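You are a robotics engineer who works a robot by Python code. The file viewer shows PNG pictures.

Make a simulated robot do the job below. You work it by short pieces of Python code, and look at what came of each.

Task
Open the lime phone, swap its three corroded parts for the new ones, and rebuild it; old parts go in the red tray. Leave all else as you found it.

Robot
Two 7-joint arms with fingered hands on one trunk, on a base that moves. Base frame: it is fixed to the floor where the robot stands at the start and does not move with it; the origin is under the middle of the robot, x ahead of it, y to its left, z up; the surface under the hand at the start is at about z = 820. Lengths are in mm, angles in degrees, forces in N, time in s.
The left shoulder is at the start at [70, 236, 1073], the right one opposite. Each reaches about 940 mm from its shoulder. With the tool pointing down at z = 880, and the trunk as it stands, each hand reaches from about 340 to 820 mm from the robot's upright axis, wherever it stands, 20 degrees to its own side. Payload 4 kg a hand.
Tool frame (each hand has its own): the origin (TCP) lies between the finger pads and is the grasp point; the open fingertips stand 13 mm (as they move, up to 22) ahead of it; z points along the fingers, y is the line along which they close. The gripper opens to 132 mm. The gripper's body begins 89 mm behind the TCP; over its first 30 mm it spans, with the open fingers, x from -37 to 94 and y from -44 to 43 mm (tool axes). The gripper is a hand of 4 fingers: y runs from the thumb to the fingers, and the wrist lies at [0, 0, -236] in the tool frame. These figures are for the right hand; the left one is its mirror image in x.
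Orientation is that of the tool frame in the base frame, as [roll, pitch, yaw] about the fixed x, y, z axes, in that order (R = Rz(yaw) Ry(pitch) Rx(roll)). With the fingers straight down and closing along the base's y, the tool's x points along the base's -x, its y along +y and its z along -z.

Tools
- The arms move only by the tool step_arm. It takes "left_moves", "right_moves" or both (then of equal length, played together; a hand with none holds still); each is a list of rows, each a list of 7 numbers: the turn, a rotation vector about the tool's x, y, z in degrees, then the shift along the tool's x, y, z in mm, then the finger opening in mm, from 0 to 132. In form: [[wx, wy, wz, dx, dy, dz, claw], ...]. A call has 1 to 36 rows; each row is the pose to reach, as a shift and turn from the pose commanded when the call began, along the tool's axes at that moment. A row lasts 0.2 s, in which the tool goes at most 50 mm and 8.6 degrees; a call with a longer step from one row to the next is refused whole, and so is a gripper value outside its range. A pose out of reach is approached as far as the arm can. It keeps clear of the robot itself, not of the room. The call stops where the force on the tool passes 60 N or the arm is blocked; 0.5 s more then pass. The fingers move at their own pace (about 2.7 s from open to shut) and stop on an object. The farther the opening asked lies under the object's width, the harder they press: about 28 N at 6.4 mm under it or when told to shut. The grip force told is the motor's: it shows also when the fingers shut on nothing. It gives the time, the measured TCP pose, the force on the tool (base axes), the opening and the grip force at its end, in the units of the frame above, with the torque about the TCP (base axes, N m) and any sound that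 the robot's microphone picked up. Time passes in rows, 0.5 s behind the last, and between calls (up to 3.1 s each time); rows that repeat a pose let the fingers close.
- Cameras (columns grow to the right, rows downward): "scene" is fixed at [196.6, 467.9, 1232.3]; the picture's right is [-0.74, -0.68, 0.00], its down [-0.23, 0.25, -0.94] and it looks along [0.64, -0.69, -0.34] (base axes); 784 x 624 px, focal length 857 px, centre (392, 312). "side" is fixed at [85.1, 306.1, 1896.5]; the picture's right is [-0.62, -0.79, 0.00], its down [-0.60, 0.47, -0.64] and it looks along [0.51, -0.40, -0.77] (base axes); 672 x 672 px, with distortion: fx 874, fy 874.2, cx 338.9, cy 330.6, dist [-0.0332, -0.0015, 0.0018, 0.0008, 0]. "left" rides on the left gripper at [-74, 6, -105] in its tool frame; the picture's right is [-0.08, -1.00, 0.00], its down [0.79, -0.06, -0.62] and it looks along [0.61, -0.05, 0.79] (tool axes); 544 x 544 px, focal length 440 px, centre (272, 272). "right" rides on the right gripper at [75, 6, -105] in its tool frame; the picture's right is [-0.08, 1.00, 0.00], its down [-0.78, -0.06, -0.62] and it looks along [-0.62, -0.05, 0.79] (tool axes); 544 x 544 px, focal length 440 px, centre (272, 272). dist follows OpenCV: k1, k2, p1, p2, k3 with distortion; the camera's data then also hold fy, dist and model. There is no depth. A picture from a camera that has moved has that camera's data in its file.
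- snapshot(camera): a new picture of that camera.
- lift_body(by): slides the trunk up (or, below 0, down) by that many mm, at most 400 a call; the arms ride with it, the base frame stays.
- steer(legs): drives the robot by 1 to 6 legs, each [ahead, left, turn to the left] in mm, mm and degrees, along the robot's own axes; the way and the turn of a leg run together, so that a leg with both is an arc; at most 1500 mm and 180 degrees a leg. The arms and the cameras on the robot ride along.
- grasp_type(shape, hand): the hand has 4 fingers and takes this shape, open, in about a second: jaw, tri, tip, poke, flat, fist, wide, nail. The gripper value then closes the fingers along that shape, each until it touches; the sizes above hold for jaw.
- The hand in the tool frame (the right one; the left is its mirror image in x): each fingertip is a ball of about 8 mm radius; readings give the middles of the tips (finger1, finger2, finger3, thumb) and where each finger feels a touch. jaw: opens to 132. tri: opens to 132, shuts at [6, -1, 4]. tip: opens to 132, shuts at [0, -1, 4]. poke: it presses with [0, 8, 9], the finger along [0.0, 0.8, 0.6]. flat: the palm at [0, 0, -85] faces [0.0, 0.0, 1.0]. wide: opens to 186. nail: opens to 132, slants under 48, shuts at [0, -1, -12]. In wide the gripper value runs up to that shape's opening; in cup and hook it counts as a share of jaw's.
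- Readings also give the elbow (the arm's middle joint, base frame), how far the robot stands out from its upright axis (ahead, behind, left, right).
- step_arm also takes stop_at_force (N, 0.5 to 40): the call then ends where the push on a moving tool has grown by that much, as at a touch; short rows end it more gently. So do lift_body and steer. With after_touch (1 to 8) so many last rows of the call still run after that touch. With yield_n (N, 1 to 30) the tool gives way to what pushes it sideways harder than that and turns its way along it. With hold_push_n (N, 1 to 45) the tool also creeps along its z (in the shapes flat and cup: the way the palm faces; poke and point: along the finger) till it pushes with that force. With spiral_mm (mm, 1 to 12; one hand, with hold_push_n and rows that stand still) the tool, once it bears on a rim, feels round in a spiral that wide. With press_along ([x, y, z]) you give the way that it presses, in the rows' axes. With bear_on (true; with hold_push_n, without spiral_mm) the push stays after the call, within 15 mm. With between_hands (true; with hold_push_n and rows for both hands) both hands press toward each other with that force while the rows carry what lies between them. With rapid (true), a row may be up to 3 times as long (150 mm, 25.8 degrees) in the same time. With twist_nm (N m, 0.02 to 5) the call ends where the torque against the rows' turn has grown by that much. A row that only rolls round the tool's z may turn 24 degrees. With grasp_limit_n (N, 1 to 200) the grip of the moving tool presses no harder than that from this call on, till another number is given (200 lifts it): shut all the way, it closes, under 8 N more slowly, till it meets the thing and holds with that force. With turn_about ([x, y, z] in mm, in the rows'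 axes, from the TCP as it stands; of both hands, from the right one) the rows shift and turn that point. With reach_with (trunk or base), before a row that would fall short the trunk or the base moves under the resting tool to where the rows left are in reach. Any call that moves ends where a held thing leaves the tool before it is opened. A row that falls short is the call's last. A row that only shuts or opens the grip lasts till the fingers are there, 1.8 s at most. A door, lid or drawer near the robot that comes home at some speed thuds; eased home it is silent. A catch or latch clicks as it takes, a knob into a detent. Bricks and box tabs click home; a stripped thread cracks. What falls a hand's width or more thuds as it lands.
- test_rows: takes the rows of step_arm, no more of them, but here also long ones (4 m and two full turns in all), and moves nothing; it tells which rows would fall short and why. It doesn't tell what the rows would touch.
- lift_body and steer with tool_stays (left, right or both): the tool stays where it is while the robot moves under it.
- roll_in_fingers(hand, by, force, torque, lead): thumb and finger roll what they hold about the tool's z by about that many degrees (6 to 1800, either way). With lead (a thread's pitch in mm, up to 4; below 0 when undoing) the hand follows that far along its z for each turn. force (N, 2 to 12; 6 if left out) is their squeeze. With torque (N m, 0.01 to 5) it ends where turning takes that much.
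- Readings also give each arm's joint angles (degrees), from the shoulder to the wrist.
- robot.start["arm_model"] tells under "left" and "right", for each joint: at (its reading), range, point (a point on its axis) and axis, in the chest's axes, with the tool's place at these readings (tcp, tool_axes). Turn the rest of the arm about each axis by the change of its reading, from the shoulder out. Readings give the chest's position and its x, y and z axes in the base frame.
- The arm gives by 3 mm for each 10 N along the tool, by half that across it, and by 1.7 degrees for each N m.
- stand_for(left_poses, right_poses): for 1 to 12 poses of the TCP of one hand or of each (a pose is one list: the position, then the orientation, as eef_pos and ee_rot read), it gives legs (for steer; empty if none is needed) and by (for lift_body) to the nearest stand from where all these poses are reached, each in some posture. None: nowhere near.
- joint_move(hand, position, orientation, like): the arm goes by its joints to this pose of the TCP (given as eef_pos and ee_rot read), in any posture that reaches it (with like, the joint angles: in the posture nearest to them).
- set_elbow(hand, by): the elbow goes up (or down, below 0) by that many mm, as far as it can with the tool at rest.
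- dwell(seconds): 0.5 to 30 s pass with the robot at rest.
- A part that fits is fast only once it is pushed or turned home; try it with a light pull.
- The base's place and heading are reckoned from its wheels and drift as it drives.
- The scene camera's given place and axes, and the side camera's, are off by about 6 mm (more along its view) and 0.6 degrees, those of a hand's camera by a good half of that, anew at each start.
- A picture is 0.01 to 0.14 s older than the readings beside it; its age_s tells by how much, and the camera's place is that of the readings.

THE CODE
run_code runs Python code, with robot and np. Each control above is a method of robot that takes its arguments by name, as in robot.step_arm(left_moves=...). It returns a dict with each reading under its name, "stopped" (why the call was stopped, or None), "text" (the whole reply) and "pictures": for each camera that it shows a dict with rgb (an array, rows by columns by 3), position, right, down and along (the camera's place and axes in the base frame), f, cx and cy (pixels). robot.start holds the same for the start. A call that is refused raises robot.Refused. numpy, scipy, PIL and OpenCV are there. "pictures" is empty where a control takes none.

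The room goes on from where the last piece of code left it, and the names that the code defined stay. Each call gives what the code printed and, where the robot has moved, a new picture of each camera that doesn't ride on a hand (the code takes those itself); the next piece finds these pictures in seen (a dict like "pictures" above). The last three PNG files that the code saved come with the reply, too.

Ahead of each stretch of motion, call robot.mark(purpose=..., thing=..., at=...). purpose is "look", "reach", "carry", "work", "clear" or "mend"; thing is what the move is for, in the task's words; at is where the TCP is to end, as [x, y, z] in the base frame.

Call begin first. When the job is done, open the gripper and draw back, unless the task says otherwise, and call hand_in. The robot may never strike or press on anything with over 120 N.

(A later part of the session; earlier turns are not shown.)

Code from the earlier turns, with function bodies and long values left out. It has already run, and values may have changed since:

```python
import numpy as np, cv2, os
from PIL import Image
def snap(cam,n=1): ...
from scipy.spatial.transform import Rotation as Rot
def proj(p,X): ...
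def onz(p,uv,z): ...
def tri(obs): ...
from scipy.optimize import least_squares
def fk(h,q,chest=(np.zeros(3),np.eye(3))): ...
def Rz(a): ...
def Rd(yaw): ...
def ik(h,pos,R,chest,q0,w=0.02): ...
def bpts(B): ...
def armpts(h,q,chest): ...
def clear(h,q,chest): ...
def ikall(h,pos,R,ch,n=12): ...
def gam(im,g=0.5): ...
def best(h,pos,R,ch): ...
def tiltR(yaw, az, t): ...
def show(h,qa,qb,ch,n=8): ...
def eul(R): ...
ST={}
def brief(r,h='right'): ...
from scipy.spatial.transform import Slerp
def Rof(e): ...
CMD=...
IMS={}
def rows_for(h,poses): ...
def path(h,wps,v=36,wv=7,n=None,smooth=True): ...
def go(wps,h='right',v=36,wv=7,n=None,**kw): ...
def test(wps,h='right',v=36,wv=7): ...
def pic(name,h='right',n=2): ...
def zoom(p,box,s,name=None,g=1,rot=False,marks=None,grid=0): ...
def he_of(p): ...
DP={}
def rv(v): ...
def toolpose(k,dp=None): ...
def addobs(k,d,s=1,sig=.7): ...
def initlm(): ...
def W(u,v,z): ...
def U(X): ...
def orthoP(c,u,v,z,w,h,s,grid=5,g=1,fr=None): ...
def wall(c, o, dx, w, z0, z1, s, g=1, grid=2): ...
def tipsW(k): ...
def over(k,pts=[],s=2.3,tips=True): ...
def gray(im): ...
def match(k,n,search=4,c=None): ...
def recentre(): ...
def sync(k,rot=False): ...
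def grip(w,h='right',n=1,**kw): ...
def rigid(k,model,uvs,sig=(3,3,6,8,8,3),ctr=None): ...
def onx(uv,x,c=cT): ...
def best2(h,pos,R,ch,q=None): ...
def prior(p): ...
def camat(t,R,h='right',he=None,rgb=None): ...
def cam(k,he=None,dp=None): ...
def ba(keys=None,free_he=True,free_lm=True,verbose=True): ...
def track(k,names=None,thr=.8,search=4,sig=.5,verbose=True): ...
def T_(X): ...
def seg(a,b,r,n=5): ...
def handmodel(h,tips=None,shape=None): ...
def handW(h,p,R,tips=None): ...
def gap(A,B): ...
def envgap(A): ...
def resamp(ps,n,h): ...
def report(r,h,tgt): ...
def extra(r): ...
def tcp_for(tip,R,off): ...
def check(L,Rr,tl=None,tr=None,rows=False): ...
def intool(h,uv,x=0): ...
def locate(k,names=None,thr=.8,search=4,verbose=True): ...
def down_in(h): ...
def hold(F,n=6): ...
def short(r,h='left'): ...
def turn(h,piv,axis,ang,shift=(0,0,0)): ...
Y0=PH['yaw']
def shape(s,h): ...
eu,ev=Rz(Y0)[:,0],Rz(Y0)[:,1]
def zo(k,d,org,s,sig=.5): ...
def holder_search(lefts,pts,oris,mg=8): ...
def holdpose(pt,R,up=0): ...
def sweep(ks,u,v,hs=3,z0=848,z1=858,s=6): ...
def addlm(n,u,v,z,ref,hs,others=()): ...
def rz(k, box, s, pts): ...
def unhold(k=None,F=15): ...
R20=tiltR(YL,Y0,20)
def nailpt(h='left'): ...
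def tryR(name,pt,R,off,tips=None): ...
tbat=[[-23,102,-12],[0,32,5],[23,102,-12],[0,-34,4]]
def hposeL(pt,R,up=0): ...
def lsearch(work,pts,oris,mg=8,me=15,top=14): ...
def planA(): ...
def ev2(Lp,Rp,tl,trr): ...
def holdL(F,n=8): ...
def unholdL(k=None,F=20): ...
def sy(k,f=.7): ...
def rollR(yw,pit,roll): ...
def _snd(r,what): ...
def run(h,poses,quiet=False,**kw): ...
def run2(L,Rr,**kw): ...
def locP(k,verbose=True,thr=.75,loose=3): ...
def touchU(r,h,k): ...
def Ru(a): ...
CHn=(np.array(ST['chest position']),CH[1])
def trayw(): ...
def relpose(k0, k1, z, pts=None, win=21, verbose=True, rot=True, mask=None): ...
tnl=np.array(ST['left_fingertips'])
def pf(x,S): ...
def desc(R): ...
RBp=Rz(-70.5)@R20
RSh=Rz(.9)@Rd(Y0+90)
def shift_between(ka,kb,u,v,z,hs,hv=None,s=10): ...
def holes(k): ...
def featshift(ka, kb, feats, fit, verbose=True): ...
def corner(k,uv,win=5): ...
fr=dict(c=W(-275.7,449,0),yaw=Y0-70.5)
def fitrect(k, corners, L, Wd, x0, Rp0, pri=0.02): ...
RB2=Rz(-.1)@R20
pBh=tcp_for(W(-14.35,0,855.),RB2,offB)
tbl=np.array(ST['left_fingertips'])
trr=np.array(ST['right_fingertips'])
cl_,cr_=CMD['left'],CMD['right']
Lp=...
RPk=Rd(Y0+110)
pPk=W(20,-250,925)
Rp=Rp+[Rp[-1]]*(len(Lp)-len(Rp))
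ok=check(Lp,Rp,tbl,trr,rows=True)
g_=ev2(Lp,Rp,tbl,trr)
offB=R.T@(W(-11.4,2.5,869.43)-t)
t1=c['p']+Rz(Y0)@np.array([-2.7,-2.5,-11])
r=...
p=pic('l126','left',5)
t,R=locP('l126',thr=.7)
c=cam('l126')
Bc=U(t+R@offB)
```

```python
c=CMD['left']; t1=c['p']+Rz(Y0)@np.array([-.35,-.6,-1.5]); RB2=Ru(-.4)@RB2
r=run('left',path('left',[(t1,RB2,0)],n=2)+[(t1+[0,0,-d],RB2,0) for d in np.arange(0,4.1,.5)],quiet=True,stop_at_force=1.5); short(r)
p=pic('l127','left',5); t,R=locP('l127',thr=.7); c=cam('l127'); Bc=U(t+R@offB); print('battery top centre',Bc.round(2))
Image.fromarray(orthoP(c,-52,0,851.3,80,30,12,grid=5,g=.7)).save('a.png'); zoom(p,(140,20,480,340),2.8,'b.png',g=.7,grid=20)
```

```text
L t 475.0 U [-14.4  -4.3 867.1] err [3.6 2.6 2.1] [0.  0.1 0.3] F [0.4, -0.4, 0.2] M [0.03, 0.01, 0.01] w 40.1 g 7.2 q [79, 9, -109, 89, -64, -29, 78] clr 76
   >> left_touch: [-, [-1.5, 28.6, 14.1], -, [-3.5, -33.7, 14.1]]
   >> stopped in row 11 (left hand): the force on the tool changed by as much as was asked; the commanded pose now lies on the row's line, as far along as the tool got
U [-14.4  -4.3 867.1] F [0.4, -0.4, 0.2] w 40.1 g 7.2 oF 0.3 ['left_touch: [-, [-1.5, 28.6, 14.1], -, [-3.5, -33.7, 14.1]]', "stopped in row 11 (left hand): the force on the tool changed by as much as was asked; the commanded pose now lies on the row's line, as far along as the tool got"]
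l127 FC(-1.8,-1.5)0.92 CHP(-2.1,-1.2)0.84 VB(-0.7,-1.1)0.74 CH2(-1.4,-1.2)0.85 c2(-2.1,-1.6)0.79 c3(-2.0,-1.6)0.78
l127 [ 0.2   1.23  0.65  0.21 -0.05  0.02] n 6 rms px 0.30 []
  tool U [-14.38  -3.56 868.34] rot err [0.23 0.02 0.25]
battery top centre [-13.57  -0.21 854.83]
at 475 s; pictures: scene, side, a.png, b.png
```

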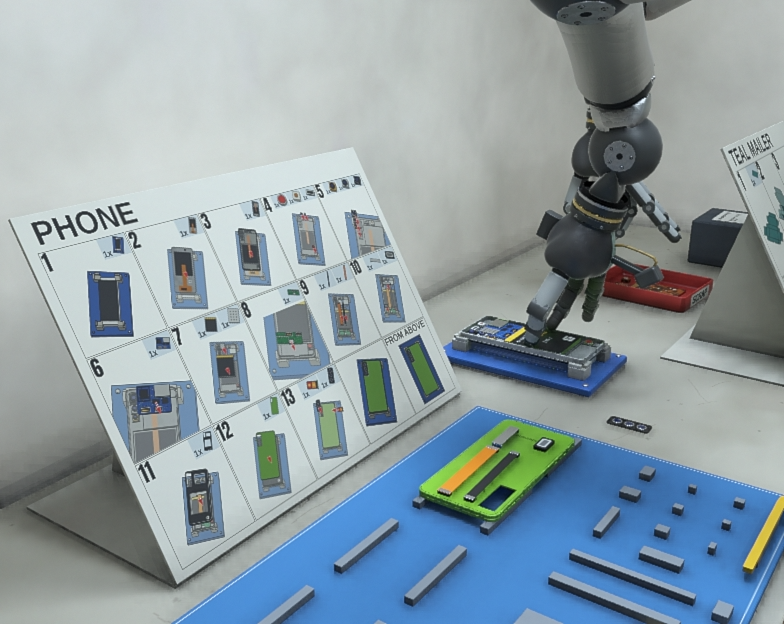

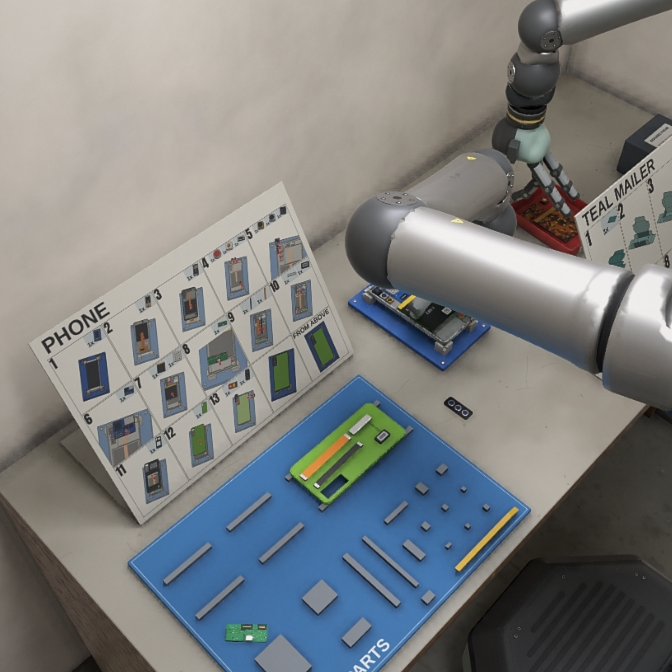

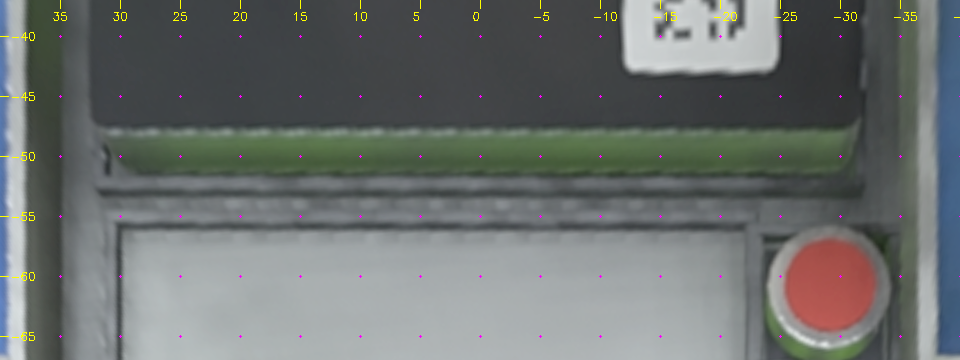

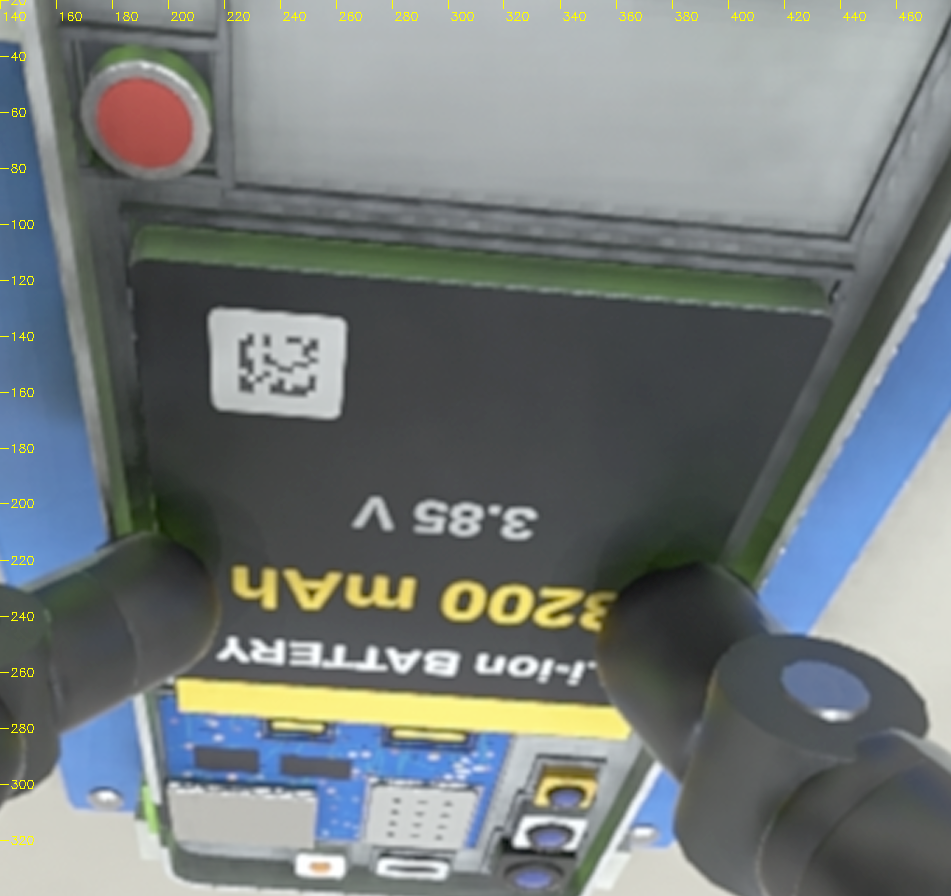

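```python
robot.mark(purpose='work',thing='new battery',at=[float(x) for x in W(-15,-3.4,867.5)])
c=CMD['left']; p0=c['p'].copy()
r=run('left',[(p0-eu*d+ev*d*.3,RB2,0) for d in (.2,.4,.6,.6,.6,.6,.6,.6)],quiet=True,hold_push_n=3,press_along=down_in('left')); short(r)
p=pic('l128','left',5); t,R=locP('l128',thr=.7); c=cam('l128'); Bc=U(t+R@offB); print('battery top centre',Bc.round(2))
Image.fromarray(orthoP(c,-52,0,851.3,80,30,12,grid=5,g=.7)).save('a.png'); zoom(p,(140,20,480,340),2.8,'b.png',g=.7,grid=20)
```

```text
!!!! heard: snap
U [-16.   -3.3 867.3] F [1.9, 0.6, 1.5] w 40.1 g 6.9 oF -0.1 ['left_mean force: [2.09, 0.12, 2.65]', 'left_touch: [-, [-3.2, 29.9, 12.6], -, [-4.6, -34.0, 14.7]]', 'heard: snap']
l128 FC(-1.7,-0.4)0.91 CHP(-2.1,-0.1)0.86 VB(-1.2,-0.2)0.75 CH2(-1.4,-0.3)0.86 c2(-1.9,-0.3)0.79 c3(-1.9,-0.4)0.79
l128 [ 0.99  0.33  0.31  0.14 -0.03  0.01] n 6 rms px 0.31 []
  tool U [-14.9   -3.11 867.88] rot err [ 0.11 -0.03  0.28]
battery top centre [-14.09   0.21 854.36]
at 477 s; pictures: scene, side, a.png, b.png
```

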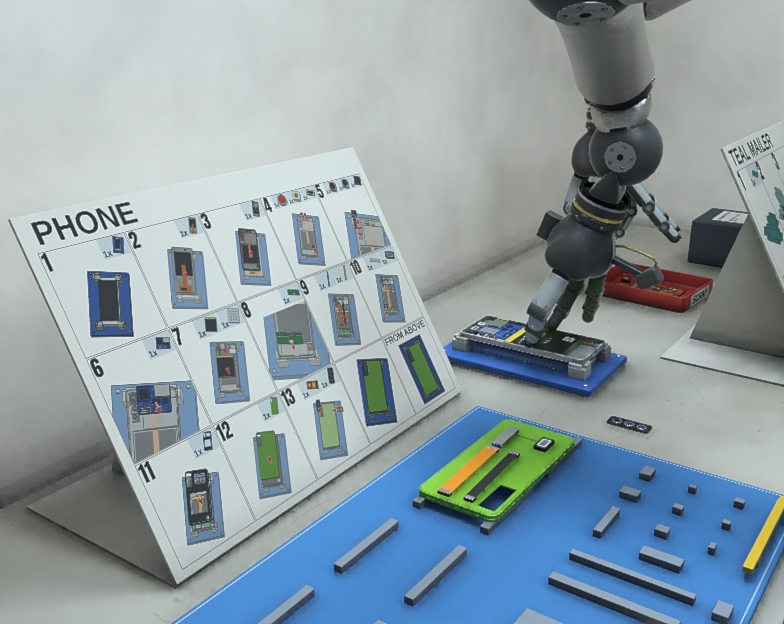

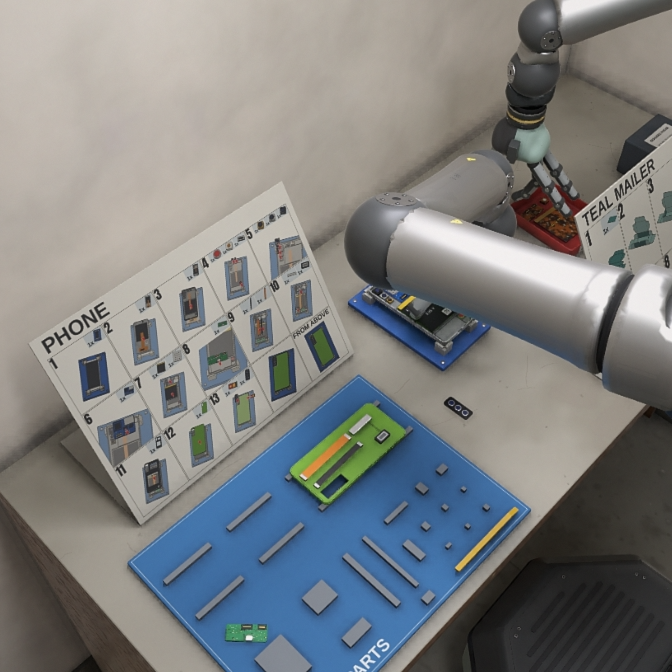

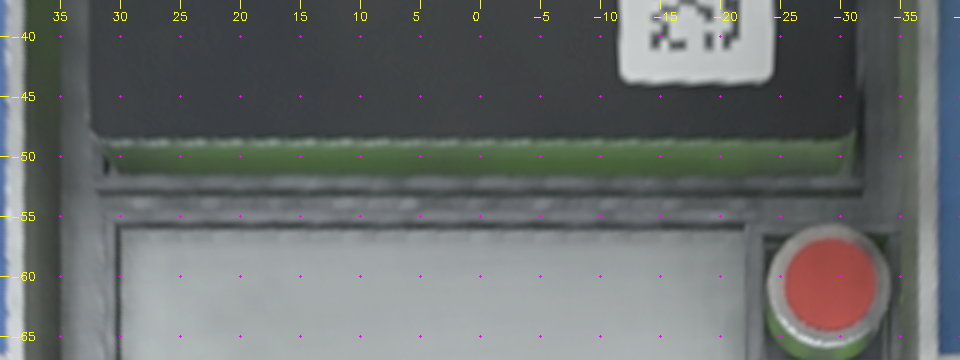

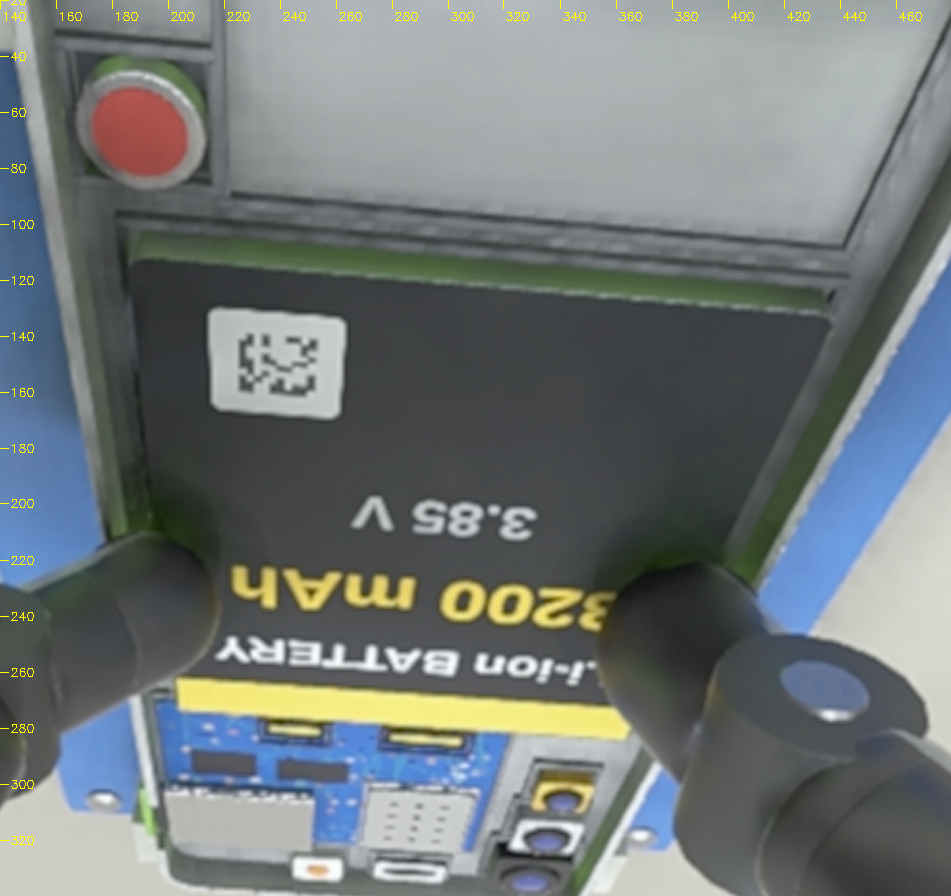

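```python
c=CMD['left']; p0=c['p'].copy()+eu*.4
robot.mark(purpose='work',thing='new battery (light pull)',at=[float(x) for x in p0+[0,0,2]])
r=run('left',[(p0+[0,0,d],RB2,0) for d in (.6,1.2,1.8,1.8,1.8,1.8)],quiet=True); short(r)
p=pic('l129','left',4); t,R=locP('l129',thr=.7); print('battery in phone frame',U(t+R@offB).round(2)); kp=DP['l129'].copy()
t,R=locate('l129',['D1','D3','S3','S4']); 
zoom(p,(140,20,480,340),2.8,'b.png',g=.7,grid=20)
```

```text
U [-15.   -2.1 867.2] F [0.9, -0.2, -2.0] w 39.6 g 7.2 oF 0.4 ['left_mean force: [1.39, -0.19, -1.17]', 'left_touch: [-, [-3.0, 29.3, 13.8], -, [-3.7, -34.7, 14.1]]']
l129 FC(1.3,-0.4)0.93 CHP(0.1,-0.4)0.87 VB(-0.5,-0.3)0.76 CH2(0.8,-0.5)0.85 c2(0.7,0.2)0.81 c3(0.4,0.1)0.78
l129 [ 0.95  0.32 -0.79  0.12  0.07  0.08] n 6 rms px 0.32 []
  tool U [-14.79  -3.   867.92] rot err [0.12 0.14 0.27]
battery in phone frame [-14.02   0.33 854.4 ]
l129 D1(0.4,1.1)0.84 D3(0.3,-0.1)0.95
l129 [ 0.46  0.37 -0.23 -0.09  0.24 -0.03] n 8 rms px 0.57 []
  tool U [-15.27  -2.88 868.48] rot err [-0.08  0.31  0.16]
at 478 s; pictures: scene, side, b.png
```

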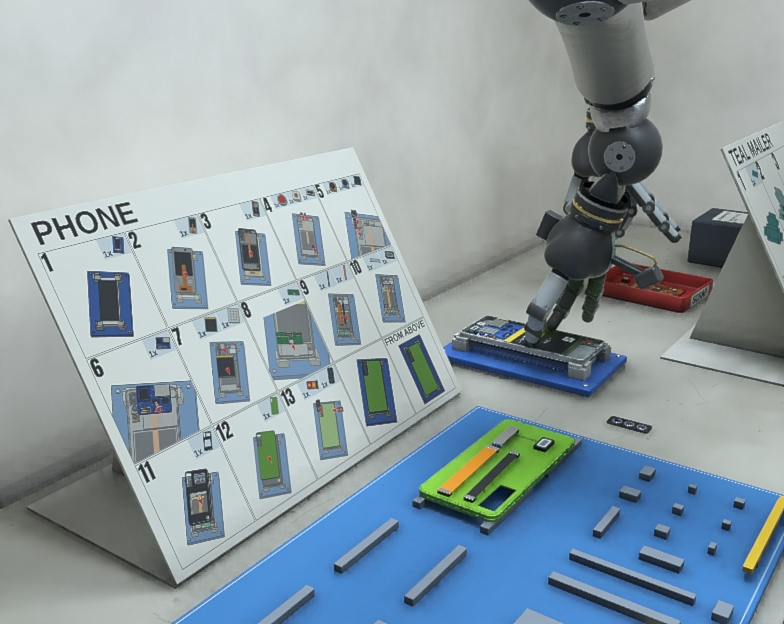

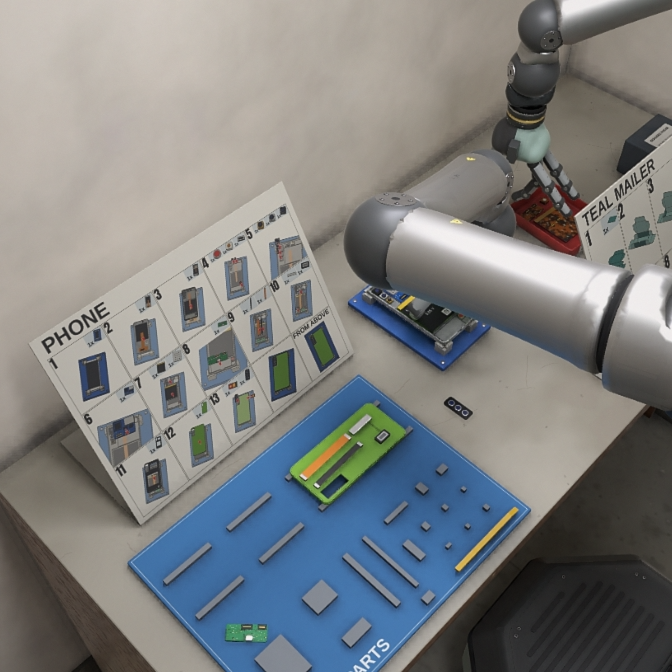

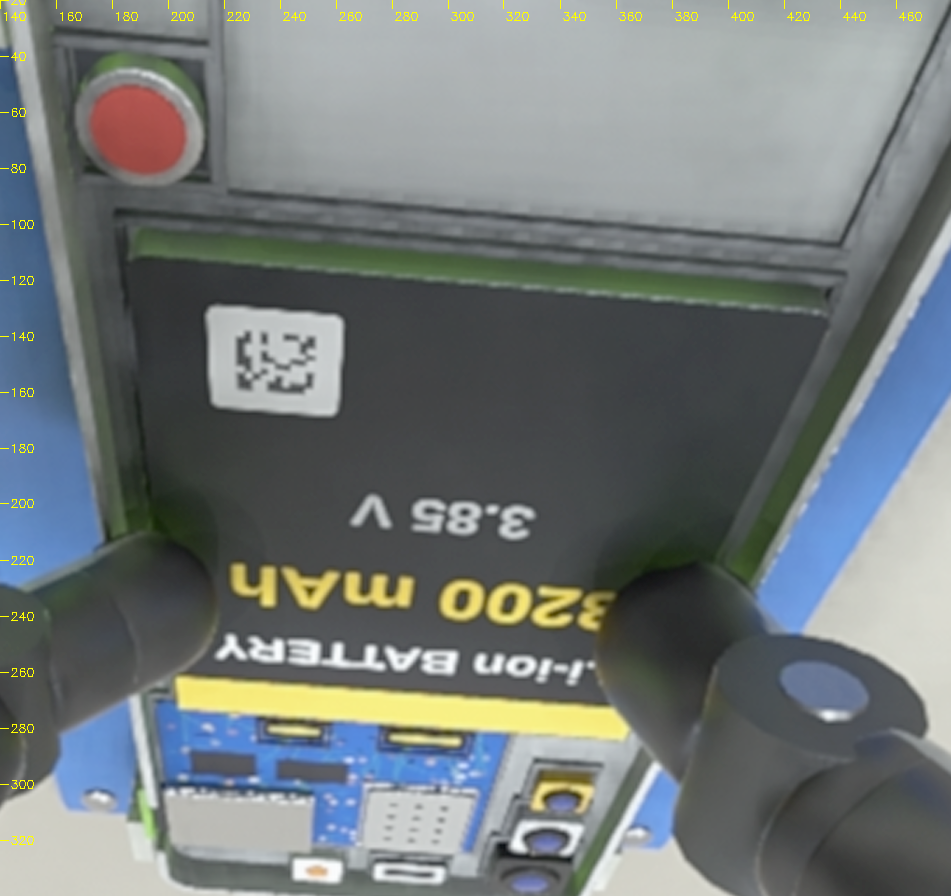

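```python
r=run('left',[(p0+[0,0,d],RB2,0) for d in (2.4,3.0,3.0,3.0,3.0)],quiet=True); short(r)
p=pic('l130','left',4); t,R=locP('l130',thr=.7); print('battery in phone frame',U(t+R@offB).round(2))
Image.fromarray(np.hstack([zoom(IMS[k],(140,20,480,340),1.6,g=.7) for k in ('l128','l130')])).save('b.png')
```

```text
U [-14.9  -3.4 869.3] F [0.3, -0.2, -1.9] w 39.6 g 6.8 oF 0.3 ['left_mean force: [0.51, 0.28, -1.36]', 'left_touch: [-, [-2.4, 30.3, 14.4], -, [-3.0, -34.3, 14.0]]']
l130 FC(0.9,-0.6)0.90 CHP(1.1,-0.5)0.84 VB(1.8,-1.2)0.72 CH2(1.8,-0.7)0.86 c2(1.3,-0.1)0.79 c3(1.5,-0.1)0.78
l130 [-0.7   0.6  -1.31  0.16 -0.66 -0.2 ] n 6 rms px 0.36 []
  tool U [-15.73  -2.88 868.83] rot err [ 0.18 -0.57  0.05]
battery in phone frame [-14.78   0.43 855.32]
at 479 s; pictures: scene, side, b.png
```

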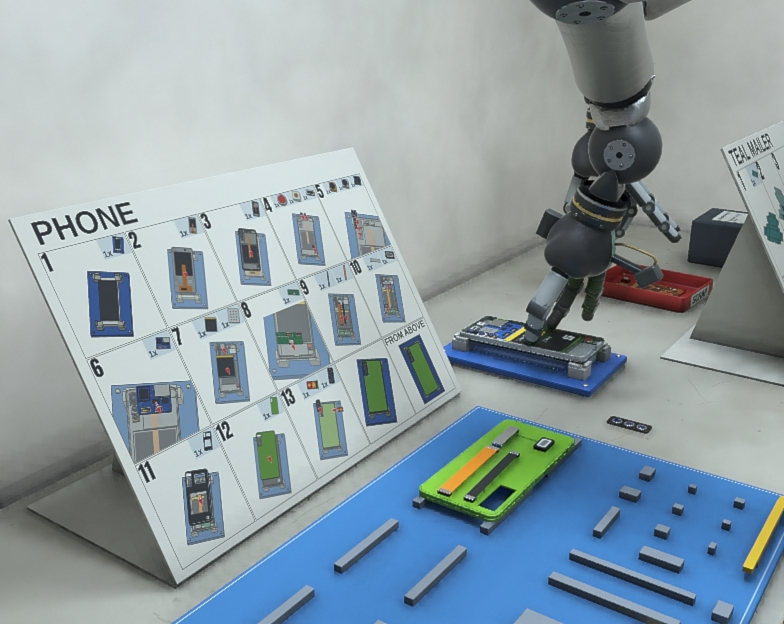

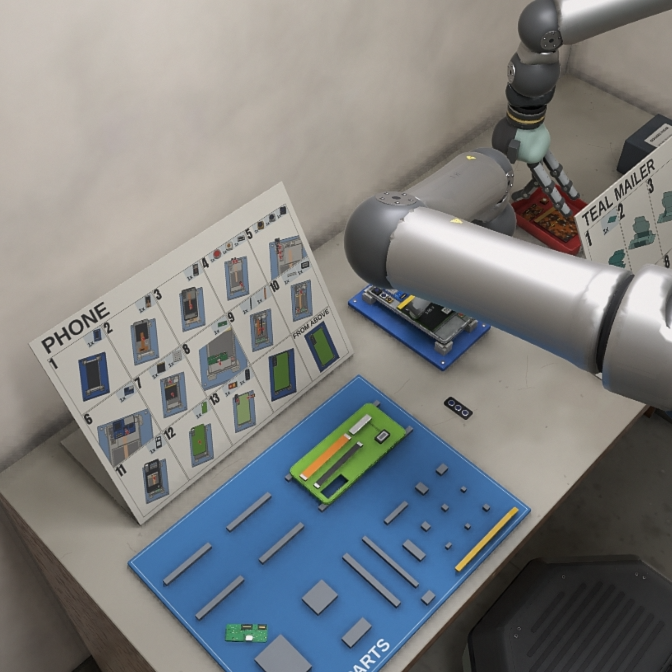

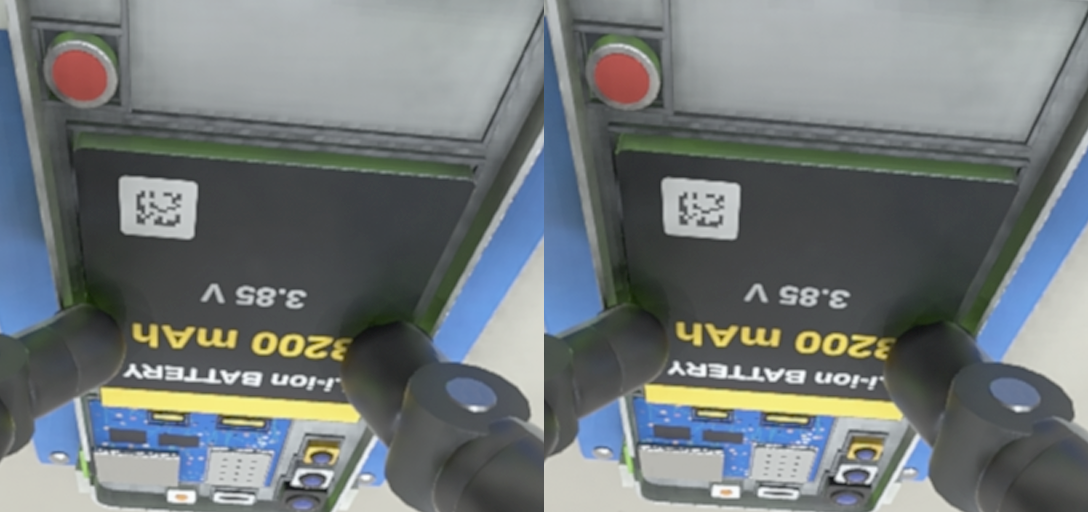

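```python
r=run('left',[(p0+[0,0,d],RB2,0) for d in (2,1.1,.6)]+[(p0+[0,0,.6],RB2,45)]*3,quiet=True); short(r)
robot.mark(purpose='clear',thing='new battery',at=[float(x) for x in p0+[0,0,14]])
r=run('left',[(p0+[0,0,d],RB2,45) for d in (2,5,10,16)],quiet=True); short(r)
p=pic('l131','left',4); t,R=locP('l131',thr=.7); zoom(p,(0,0,544,400),1.8,'a.png',g=.7)
sdp=snap('side',4)[0]
Image.fromarray(orthoP(sdp,-190,550,836,110,110,8,grid=10,g=.9)).save('b.png')
# where the side camera saw the battery, against the hand camera
Bs=np.mean([U(onz(sdp,proj(sdp,W(u,v,830)),838.7)) for u,v in [(-235.5,434.5),(-293.5,414.5),(-317.5,484),(-260,504)]],0); print(Bs)
```

```text
U [-16.   -4.2 868.2] F [0.8, 0.4, 0.9] w 45.4 g 0.1 oF -0.6 ['left_mean force: [-0.45, 1.21, 0.58]', 'left_touch: [-, [-5.4, 33.5, 11.8], -, -]']
U [-16.3  -4.  881.8] F [0.7, 0.2, -0.1] w 45.2 g 0.1 oF -0.3 []
l131 FC(-0.6,-0.4)0.92 CHP(-1.0,-0.1)0.84 KB(-0.1,-0.2)0.77 CH2(-0.3,-0.3)0.86 c2(-0.8,-0.2)0.81 c3(-0.8,-0.3)0.81
l131 [ 0.47  0.17 -0.07  0.21 -0.05  0.01] n 6 rms px 0.35 []
  tool U [-15.93  -3.61 882.99] rot err [ 0.2  -0.01  0.24]
[-278.93  461.87  838.7 ]
at 483 s; pictures: scene, side, a.png, b.png
```

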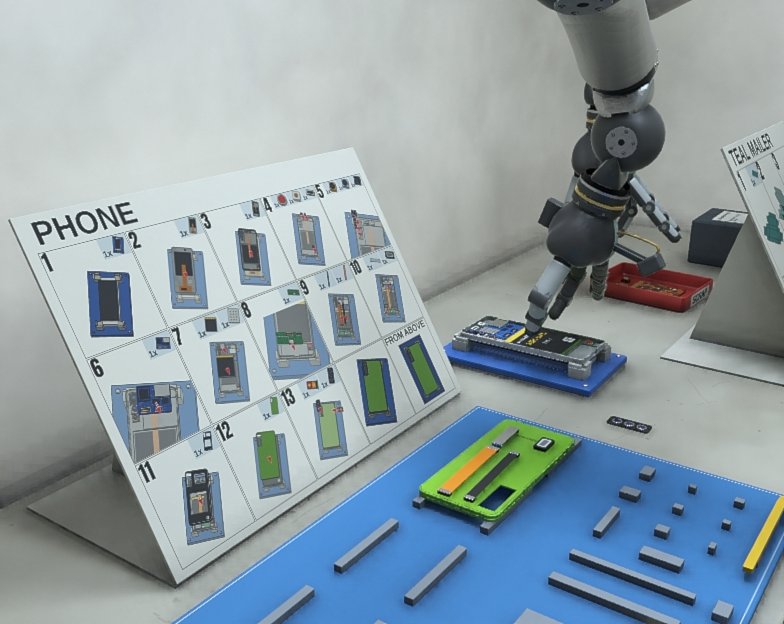

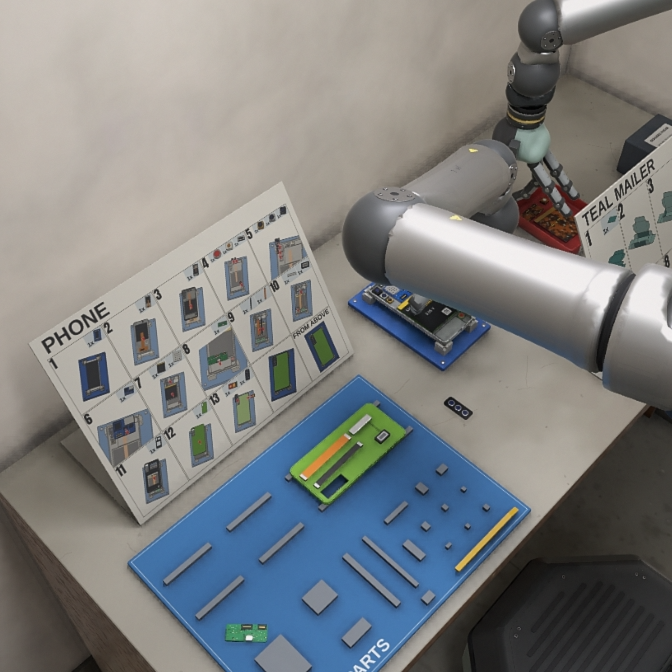

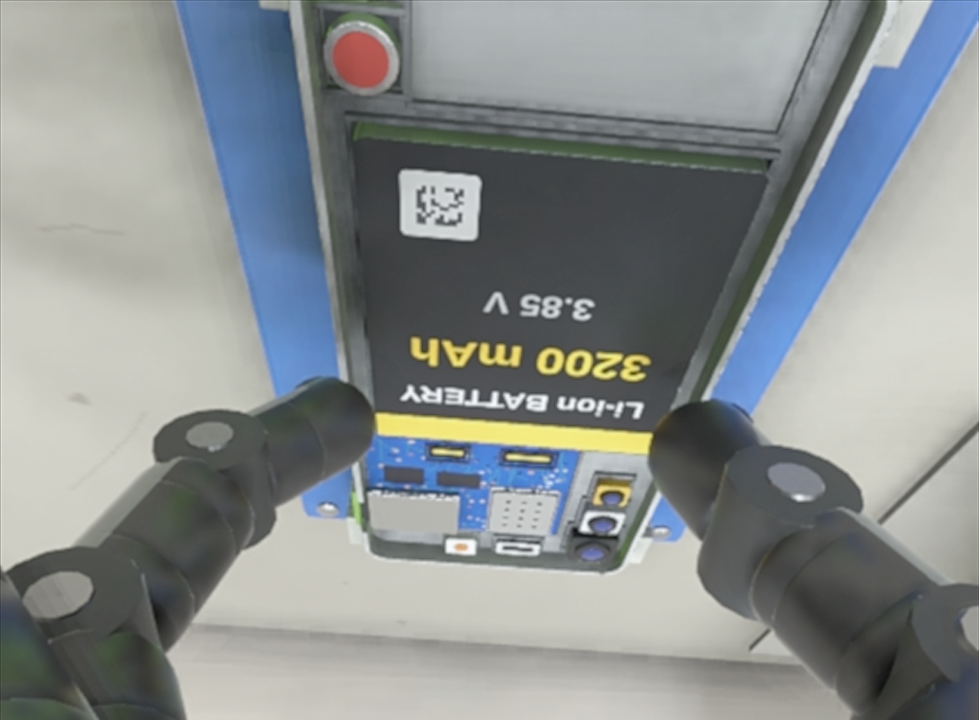

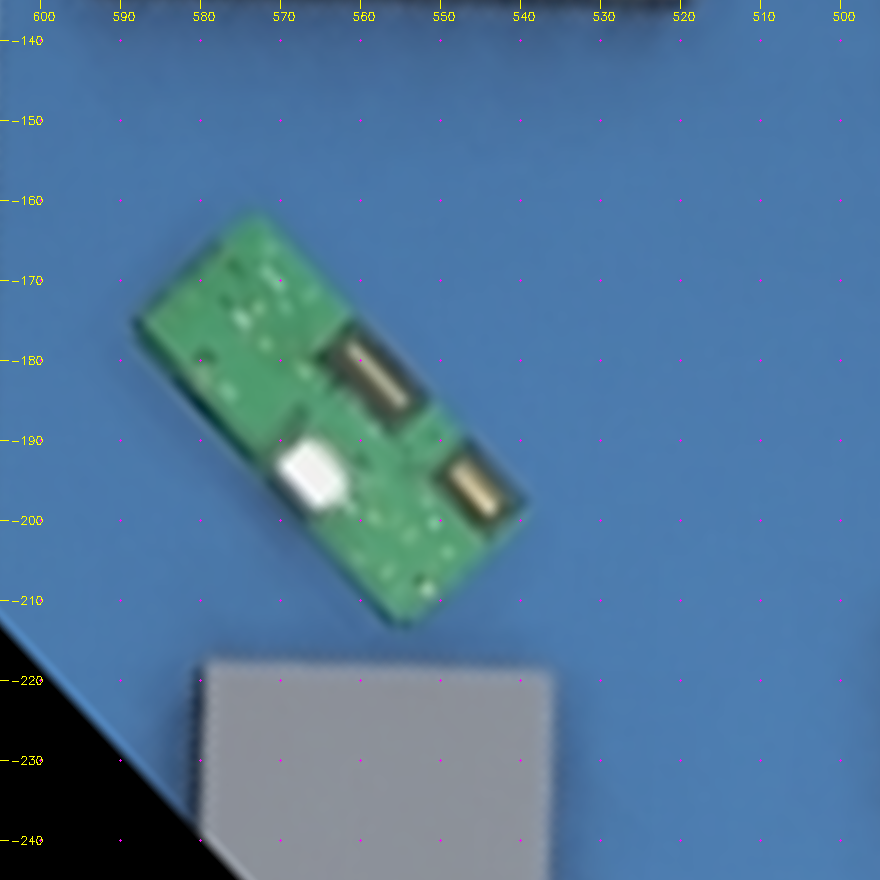

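```python
RU0=Ru(-3.5)@tiltR(Y0+180,Y0,12); RUp=Rz(-47.4)@RU0; CU=np.array([-3.5,-.8,-3.3])
pUp=tcp_for(W(-192,553,836.6),RUp,CU); pUh=tcp_for(W(-74.2,0,852),RU0,CU)
for p_,R_ in ((pUp,RUp),(pUh,RU0)):
    q,e=best2('left',p_,R_,CHn,ST['left_joint angles']); B=handW('left',p_,R_,tnl); far=np.linalg.norm(B[:,:3]-p_,axis=1)>40
    print(U(p_).round(1),q.round(0),round(e,2),round(clear('left',q,CHn)),round(envgap(B)),(B[far,2]-B[far,3]).min().round(1))
cl_=CMD['left']
Lp=path('left',[(cl_['p']+[0,0,14]-eu*5,RB2,45),(W(-70,80,912),Rz(-8)@RB2,60),(W(-170,430,905),Rz(-40)@RU0,110),(pUp+[0,0,42],RUp,125)],v=40)
Rp=[(CMD['right']['p'],CMD['right']['R'],CMD['right']['w'])]
ok=check(Lp,Rp,tbat,trr,rows=True); ev2(Lp,Rp,tbat,trr)
if ok:
    robot.mark(purpose='reach',thing='new sub-board',at=[float(x) for x in pUp])
    r=run('left',Lp,quiet=True); short(r); r=shape('nail','left')
    p=pic('l132','left',4); zoom(p,(0,0,544,544),1.6,'a.png',g=.8,grid=50)
    fr=dict(c=W(-192,553,0),yaw=Y0-47.4); Image.fromarray(orthoP(cam('l132'),7,4,836,70,44,14,grid=5,g=.9,fr=fr)).save('b.png'); print(U(toolpose('l132')[0]))
```

```text
[-189.9  549.3  834.2] [  74.   86. -113.   90.  -45.   10.  -43.] 0.0 215 191 831.5
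[-70.1  -1.  849.6] [  83.   10. -116.   95.  -58.  -21.   83.] 0.0 75 81 846.9
rows 18 hand gap min 123 end 704 env L 83 R 140
['every row is in reach']
n 18 gap [123, 139, 169, 199, 234, 271, 309, 347, 386, 426, 466, 507, 548, 589, 629, 669, 694, 704]
 env 83 arm 164 clrL 77 clrR 154
U [-192.9  546.9  875.2] F [0.0, -0.1, -0.3] w 125.0 g 0.0 oF -0.2 []
[-191.39  548.1   876.52]
at 488 s; pictures: scene, side, a.png, b.png
```

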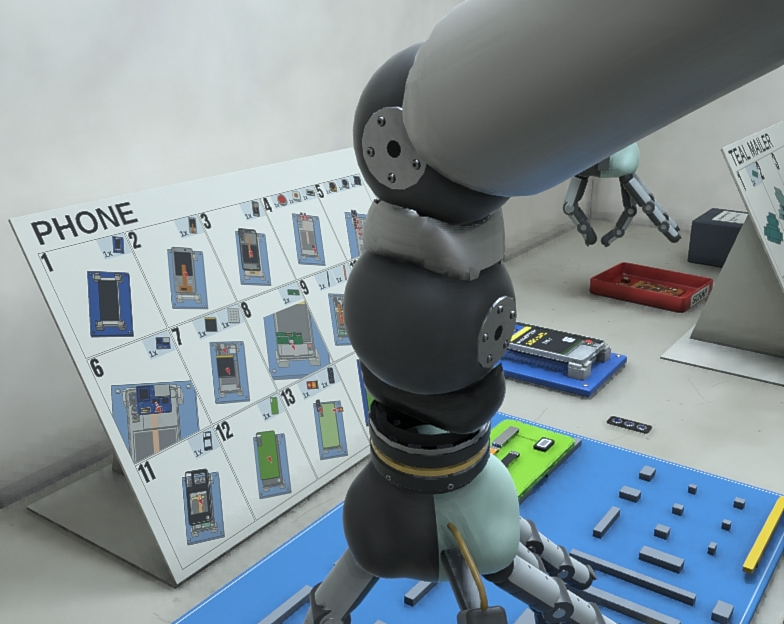

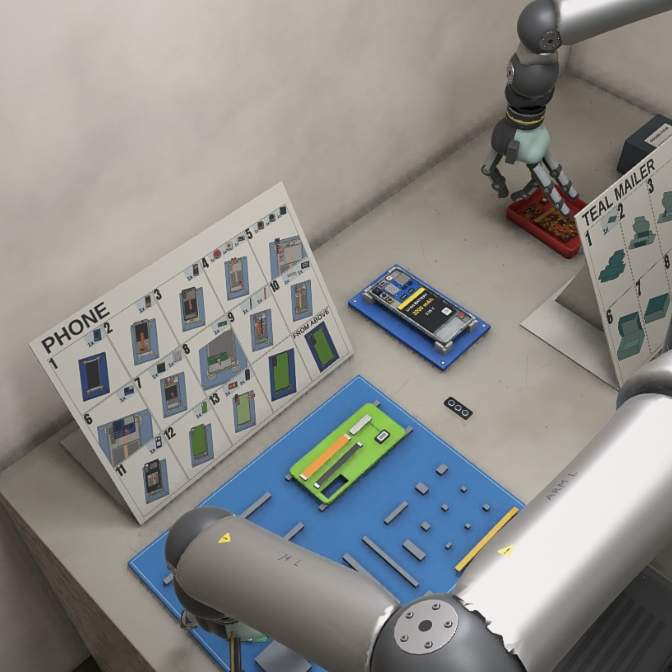

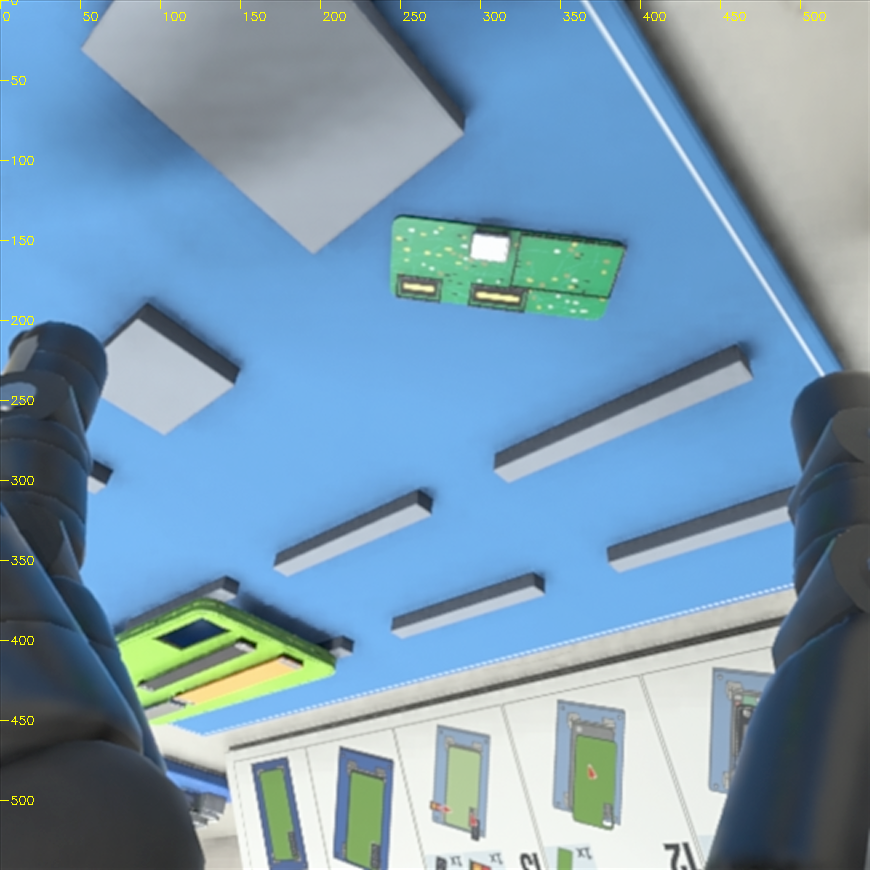

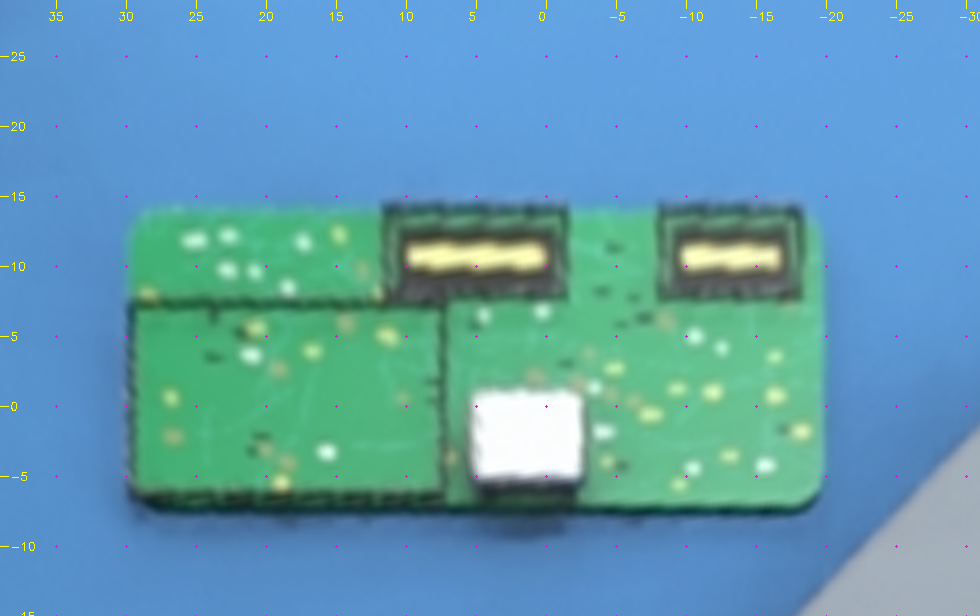

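```python
c=cam('l132')
def L_(X): return Rz(-fr['yaw'])@(np.array(X)-fr['c'])
def fW(u,v,z): return fr['c']+Rz(fr['yaw'])@np.array([u,v,z],float)
SBc={k_:proj(c,fW(u,v,836)) for k_,(u,v) in {(-1,1):(-7.1,29.8),(-1,-1):(-7.0,-19.8),(1,-1):(14.0,-19.9),(1,1):(14.1,29.8)}.items()}
for z in (828,829,830,831,832):
    Q=np.array([L_(onz(c,b,z)) for b in SBc.values()]); print(z,Q.mean(0).round(2),[round(float(np.linalg.norm(Q[i]-Q[(i+1)%4])),2) for i in range(4)])
zoom(IMS['l132'],(230,40,400,210),5.5,'a.png',g=.9,grid=10)
top=onz(c,(290,80.5),835); print('rest corner',U(top),[ (h_,np.round(proj(c,top-[0,0,h_]),1)) for h_ in (5,6,7,8,9)])
# pocket size from l131
Image.fromarray(orthoP(cam('l127'),-62,4,851.2,64,20,14,grid=5,g=.7)).save('b.png')
```

```text
828 [  9.41   5.72 828.  ] [52.68, 22.31, 52.79, 22.52]
829 [  8.67   5.62 829.  ] [52.3, 22.14, 52.4, 22.35]
830 [  7.93   5.53 830.  ] [51.91, 21.98, 52.02, 22.19]
831 [  7.19   5.44 831.  ] [51.53, 21.82, 51.63, 22.02]
832 [  6.46   5.35 832.  ] [51.14, 21.65, 51.25, 21.86]
rest corner [-215.51  568.03  835.  ] [(5, array([290.9,  72.7])), (6, array([291.1,  71.2])), (7, array([291.3,  69.6])), (8, array([291.5,  68.2])), (9, array([291.6,  66.7]))]
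at 488 s; pictures: a.png, b.png
```

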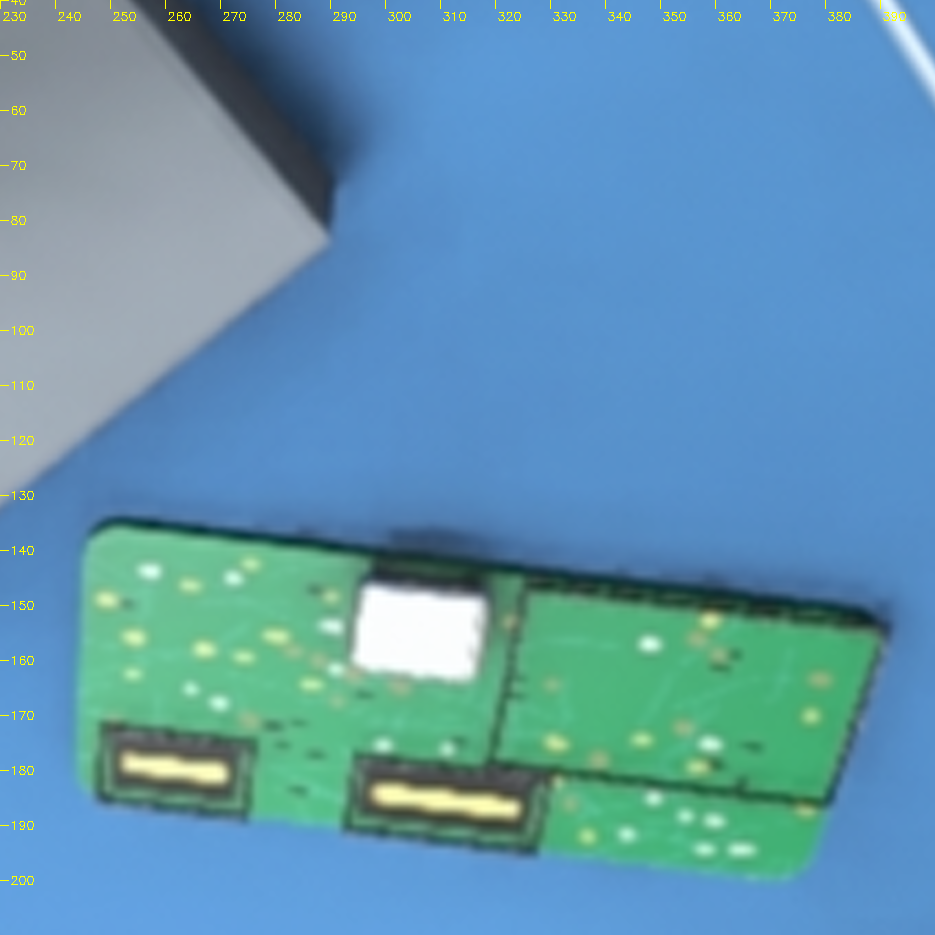

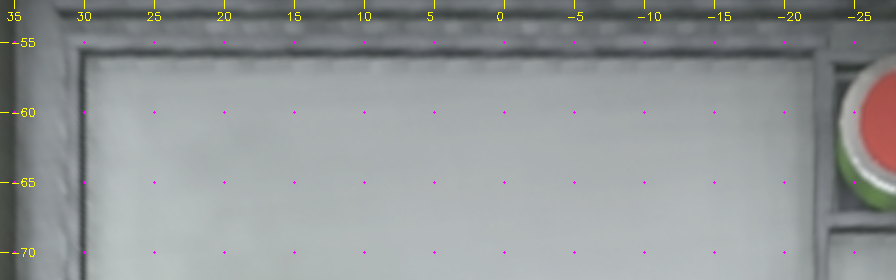

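```python
RU0=Ru(-4.5)@tiltR(Y0+180,Y0,10); RUp=Rz(-47.4)@RU0; CU=np.array([-3,-.8,-3.3])
pUp=tcp_for(fW(.9,1.55,830.3),RUp,CU); sy('l132',.7); cl_=CMD['left']; tl_=pUp+[0,0,7]
sl=Slerp([0,1],Rot.from_matrix([cl_['R'],RUp]))
Lp=[(cl_['p']+(tl_-cl_['p'])*[min(1,f*1.5),min(1,f*1.5),f],sl(min(1,f*2)).as_matrix(),8.5) for f in (.01,.03,.06,.1,.15,.21,.28,.37,.48,.6,.72,.84,.94,1,1)]
r=run('left',Lp,quiet=True,grasp_limit_n=15); short(r); print(ST['left_fingertips'])
p=pic('l133','left',4); zoom(p,(190,170,400,320),4.6,'a.png',g=.8,grid=10); t,R=toolpose('l133'); print(L_(t+R@CU).round(2))
Image.fromarray(orthoP(cam('l133'),7,4,829.5,70,44,14,grid=5,g=.9,fr=fr)).save('b.png')
```

```text
sy [-1.47 -1.23  0.36]
U [-190.7  549.6  832.6] F [-0.3, -0.1, -0.4] w 8.7 g 0.0 oF 0.2 []
[[-22.7, 103.1, -12.7], [0.0, 12.7, -11.5], [23.4, 97.7, -8.5], [0.6, -14.1, -10.9]]
[ -0.25   0.14 836.68]
at 494 s; pictures: scene, side, a.png, b.png
```

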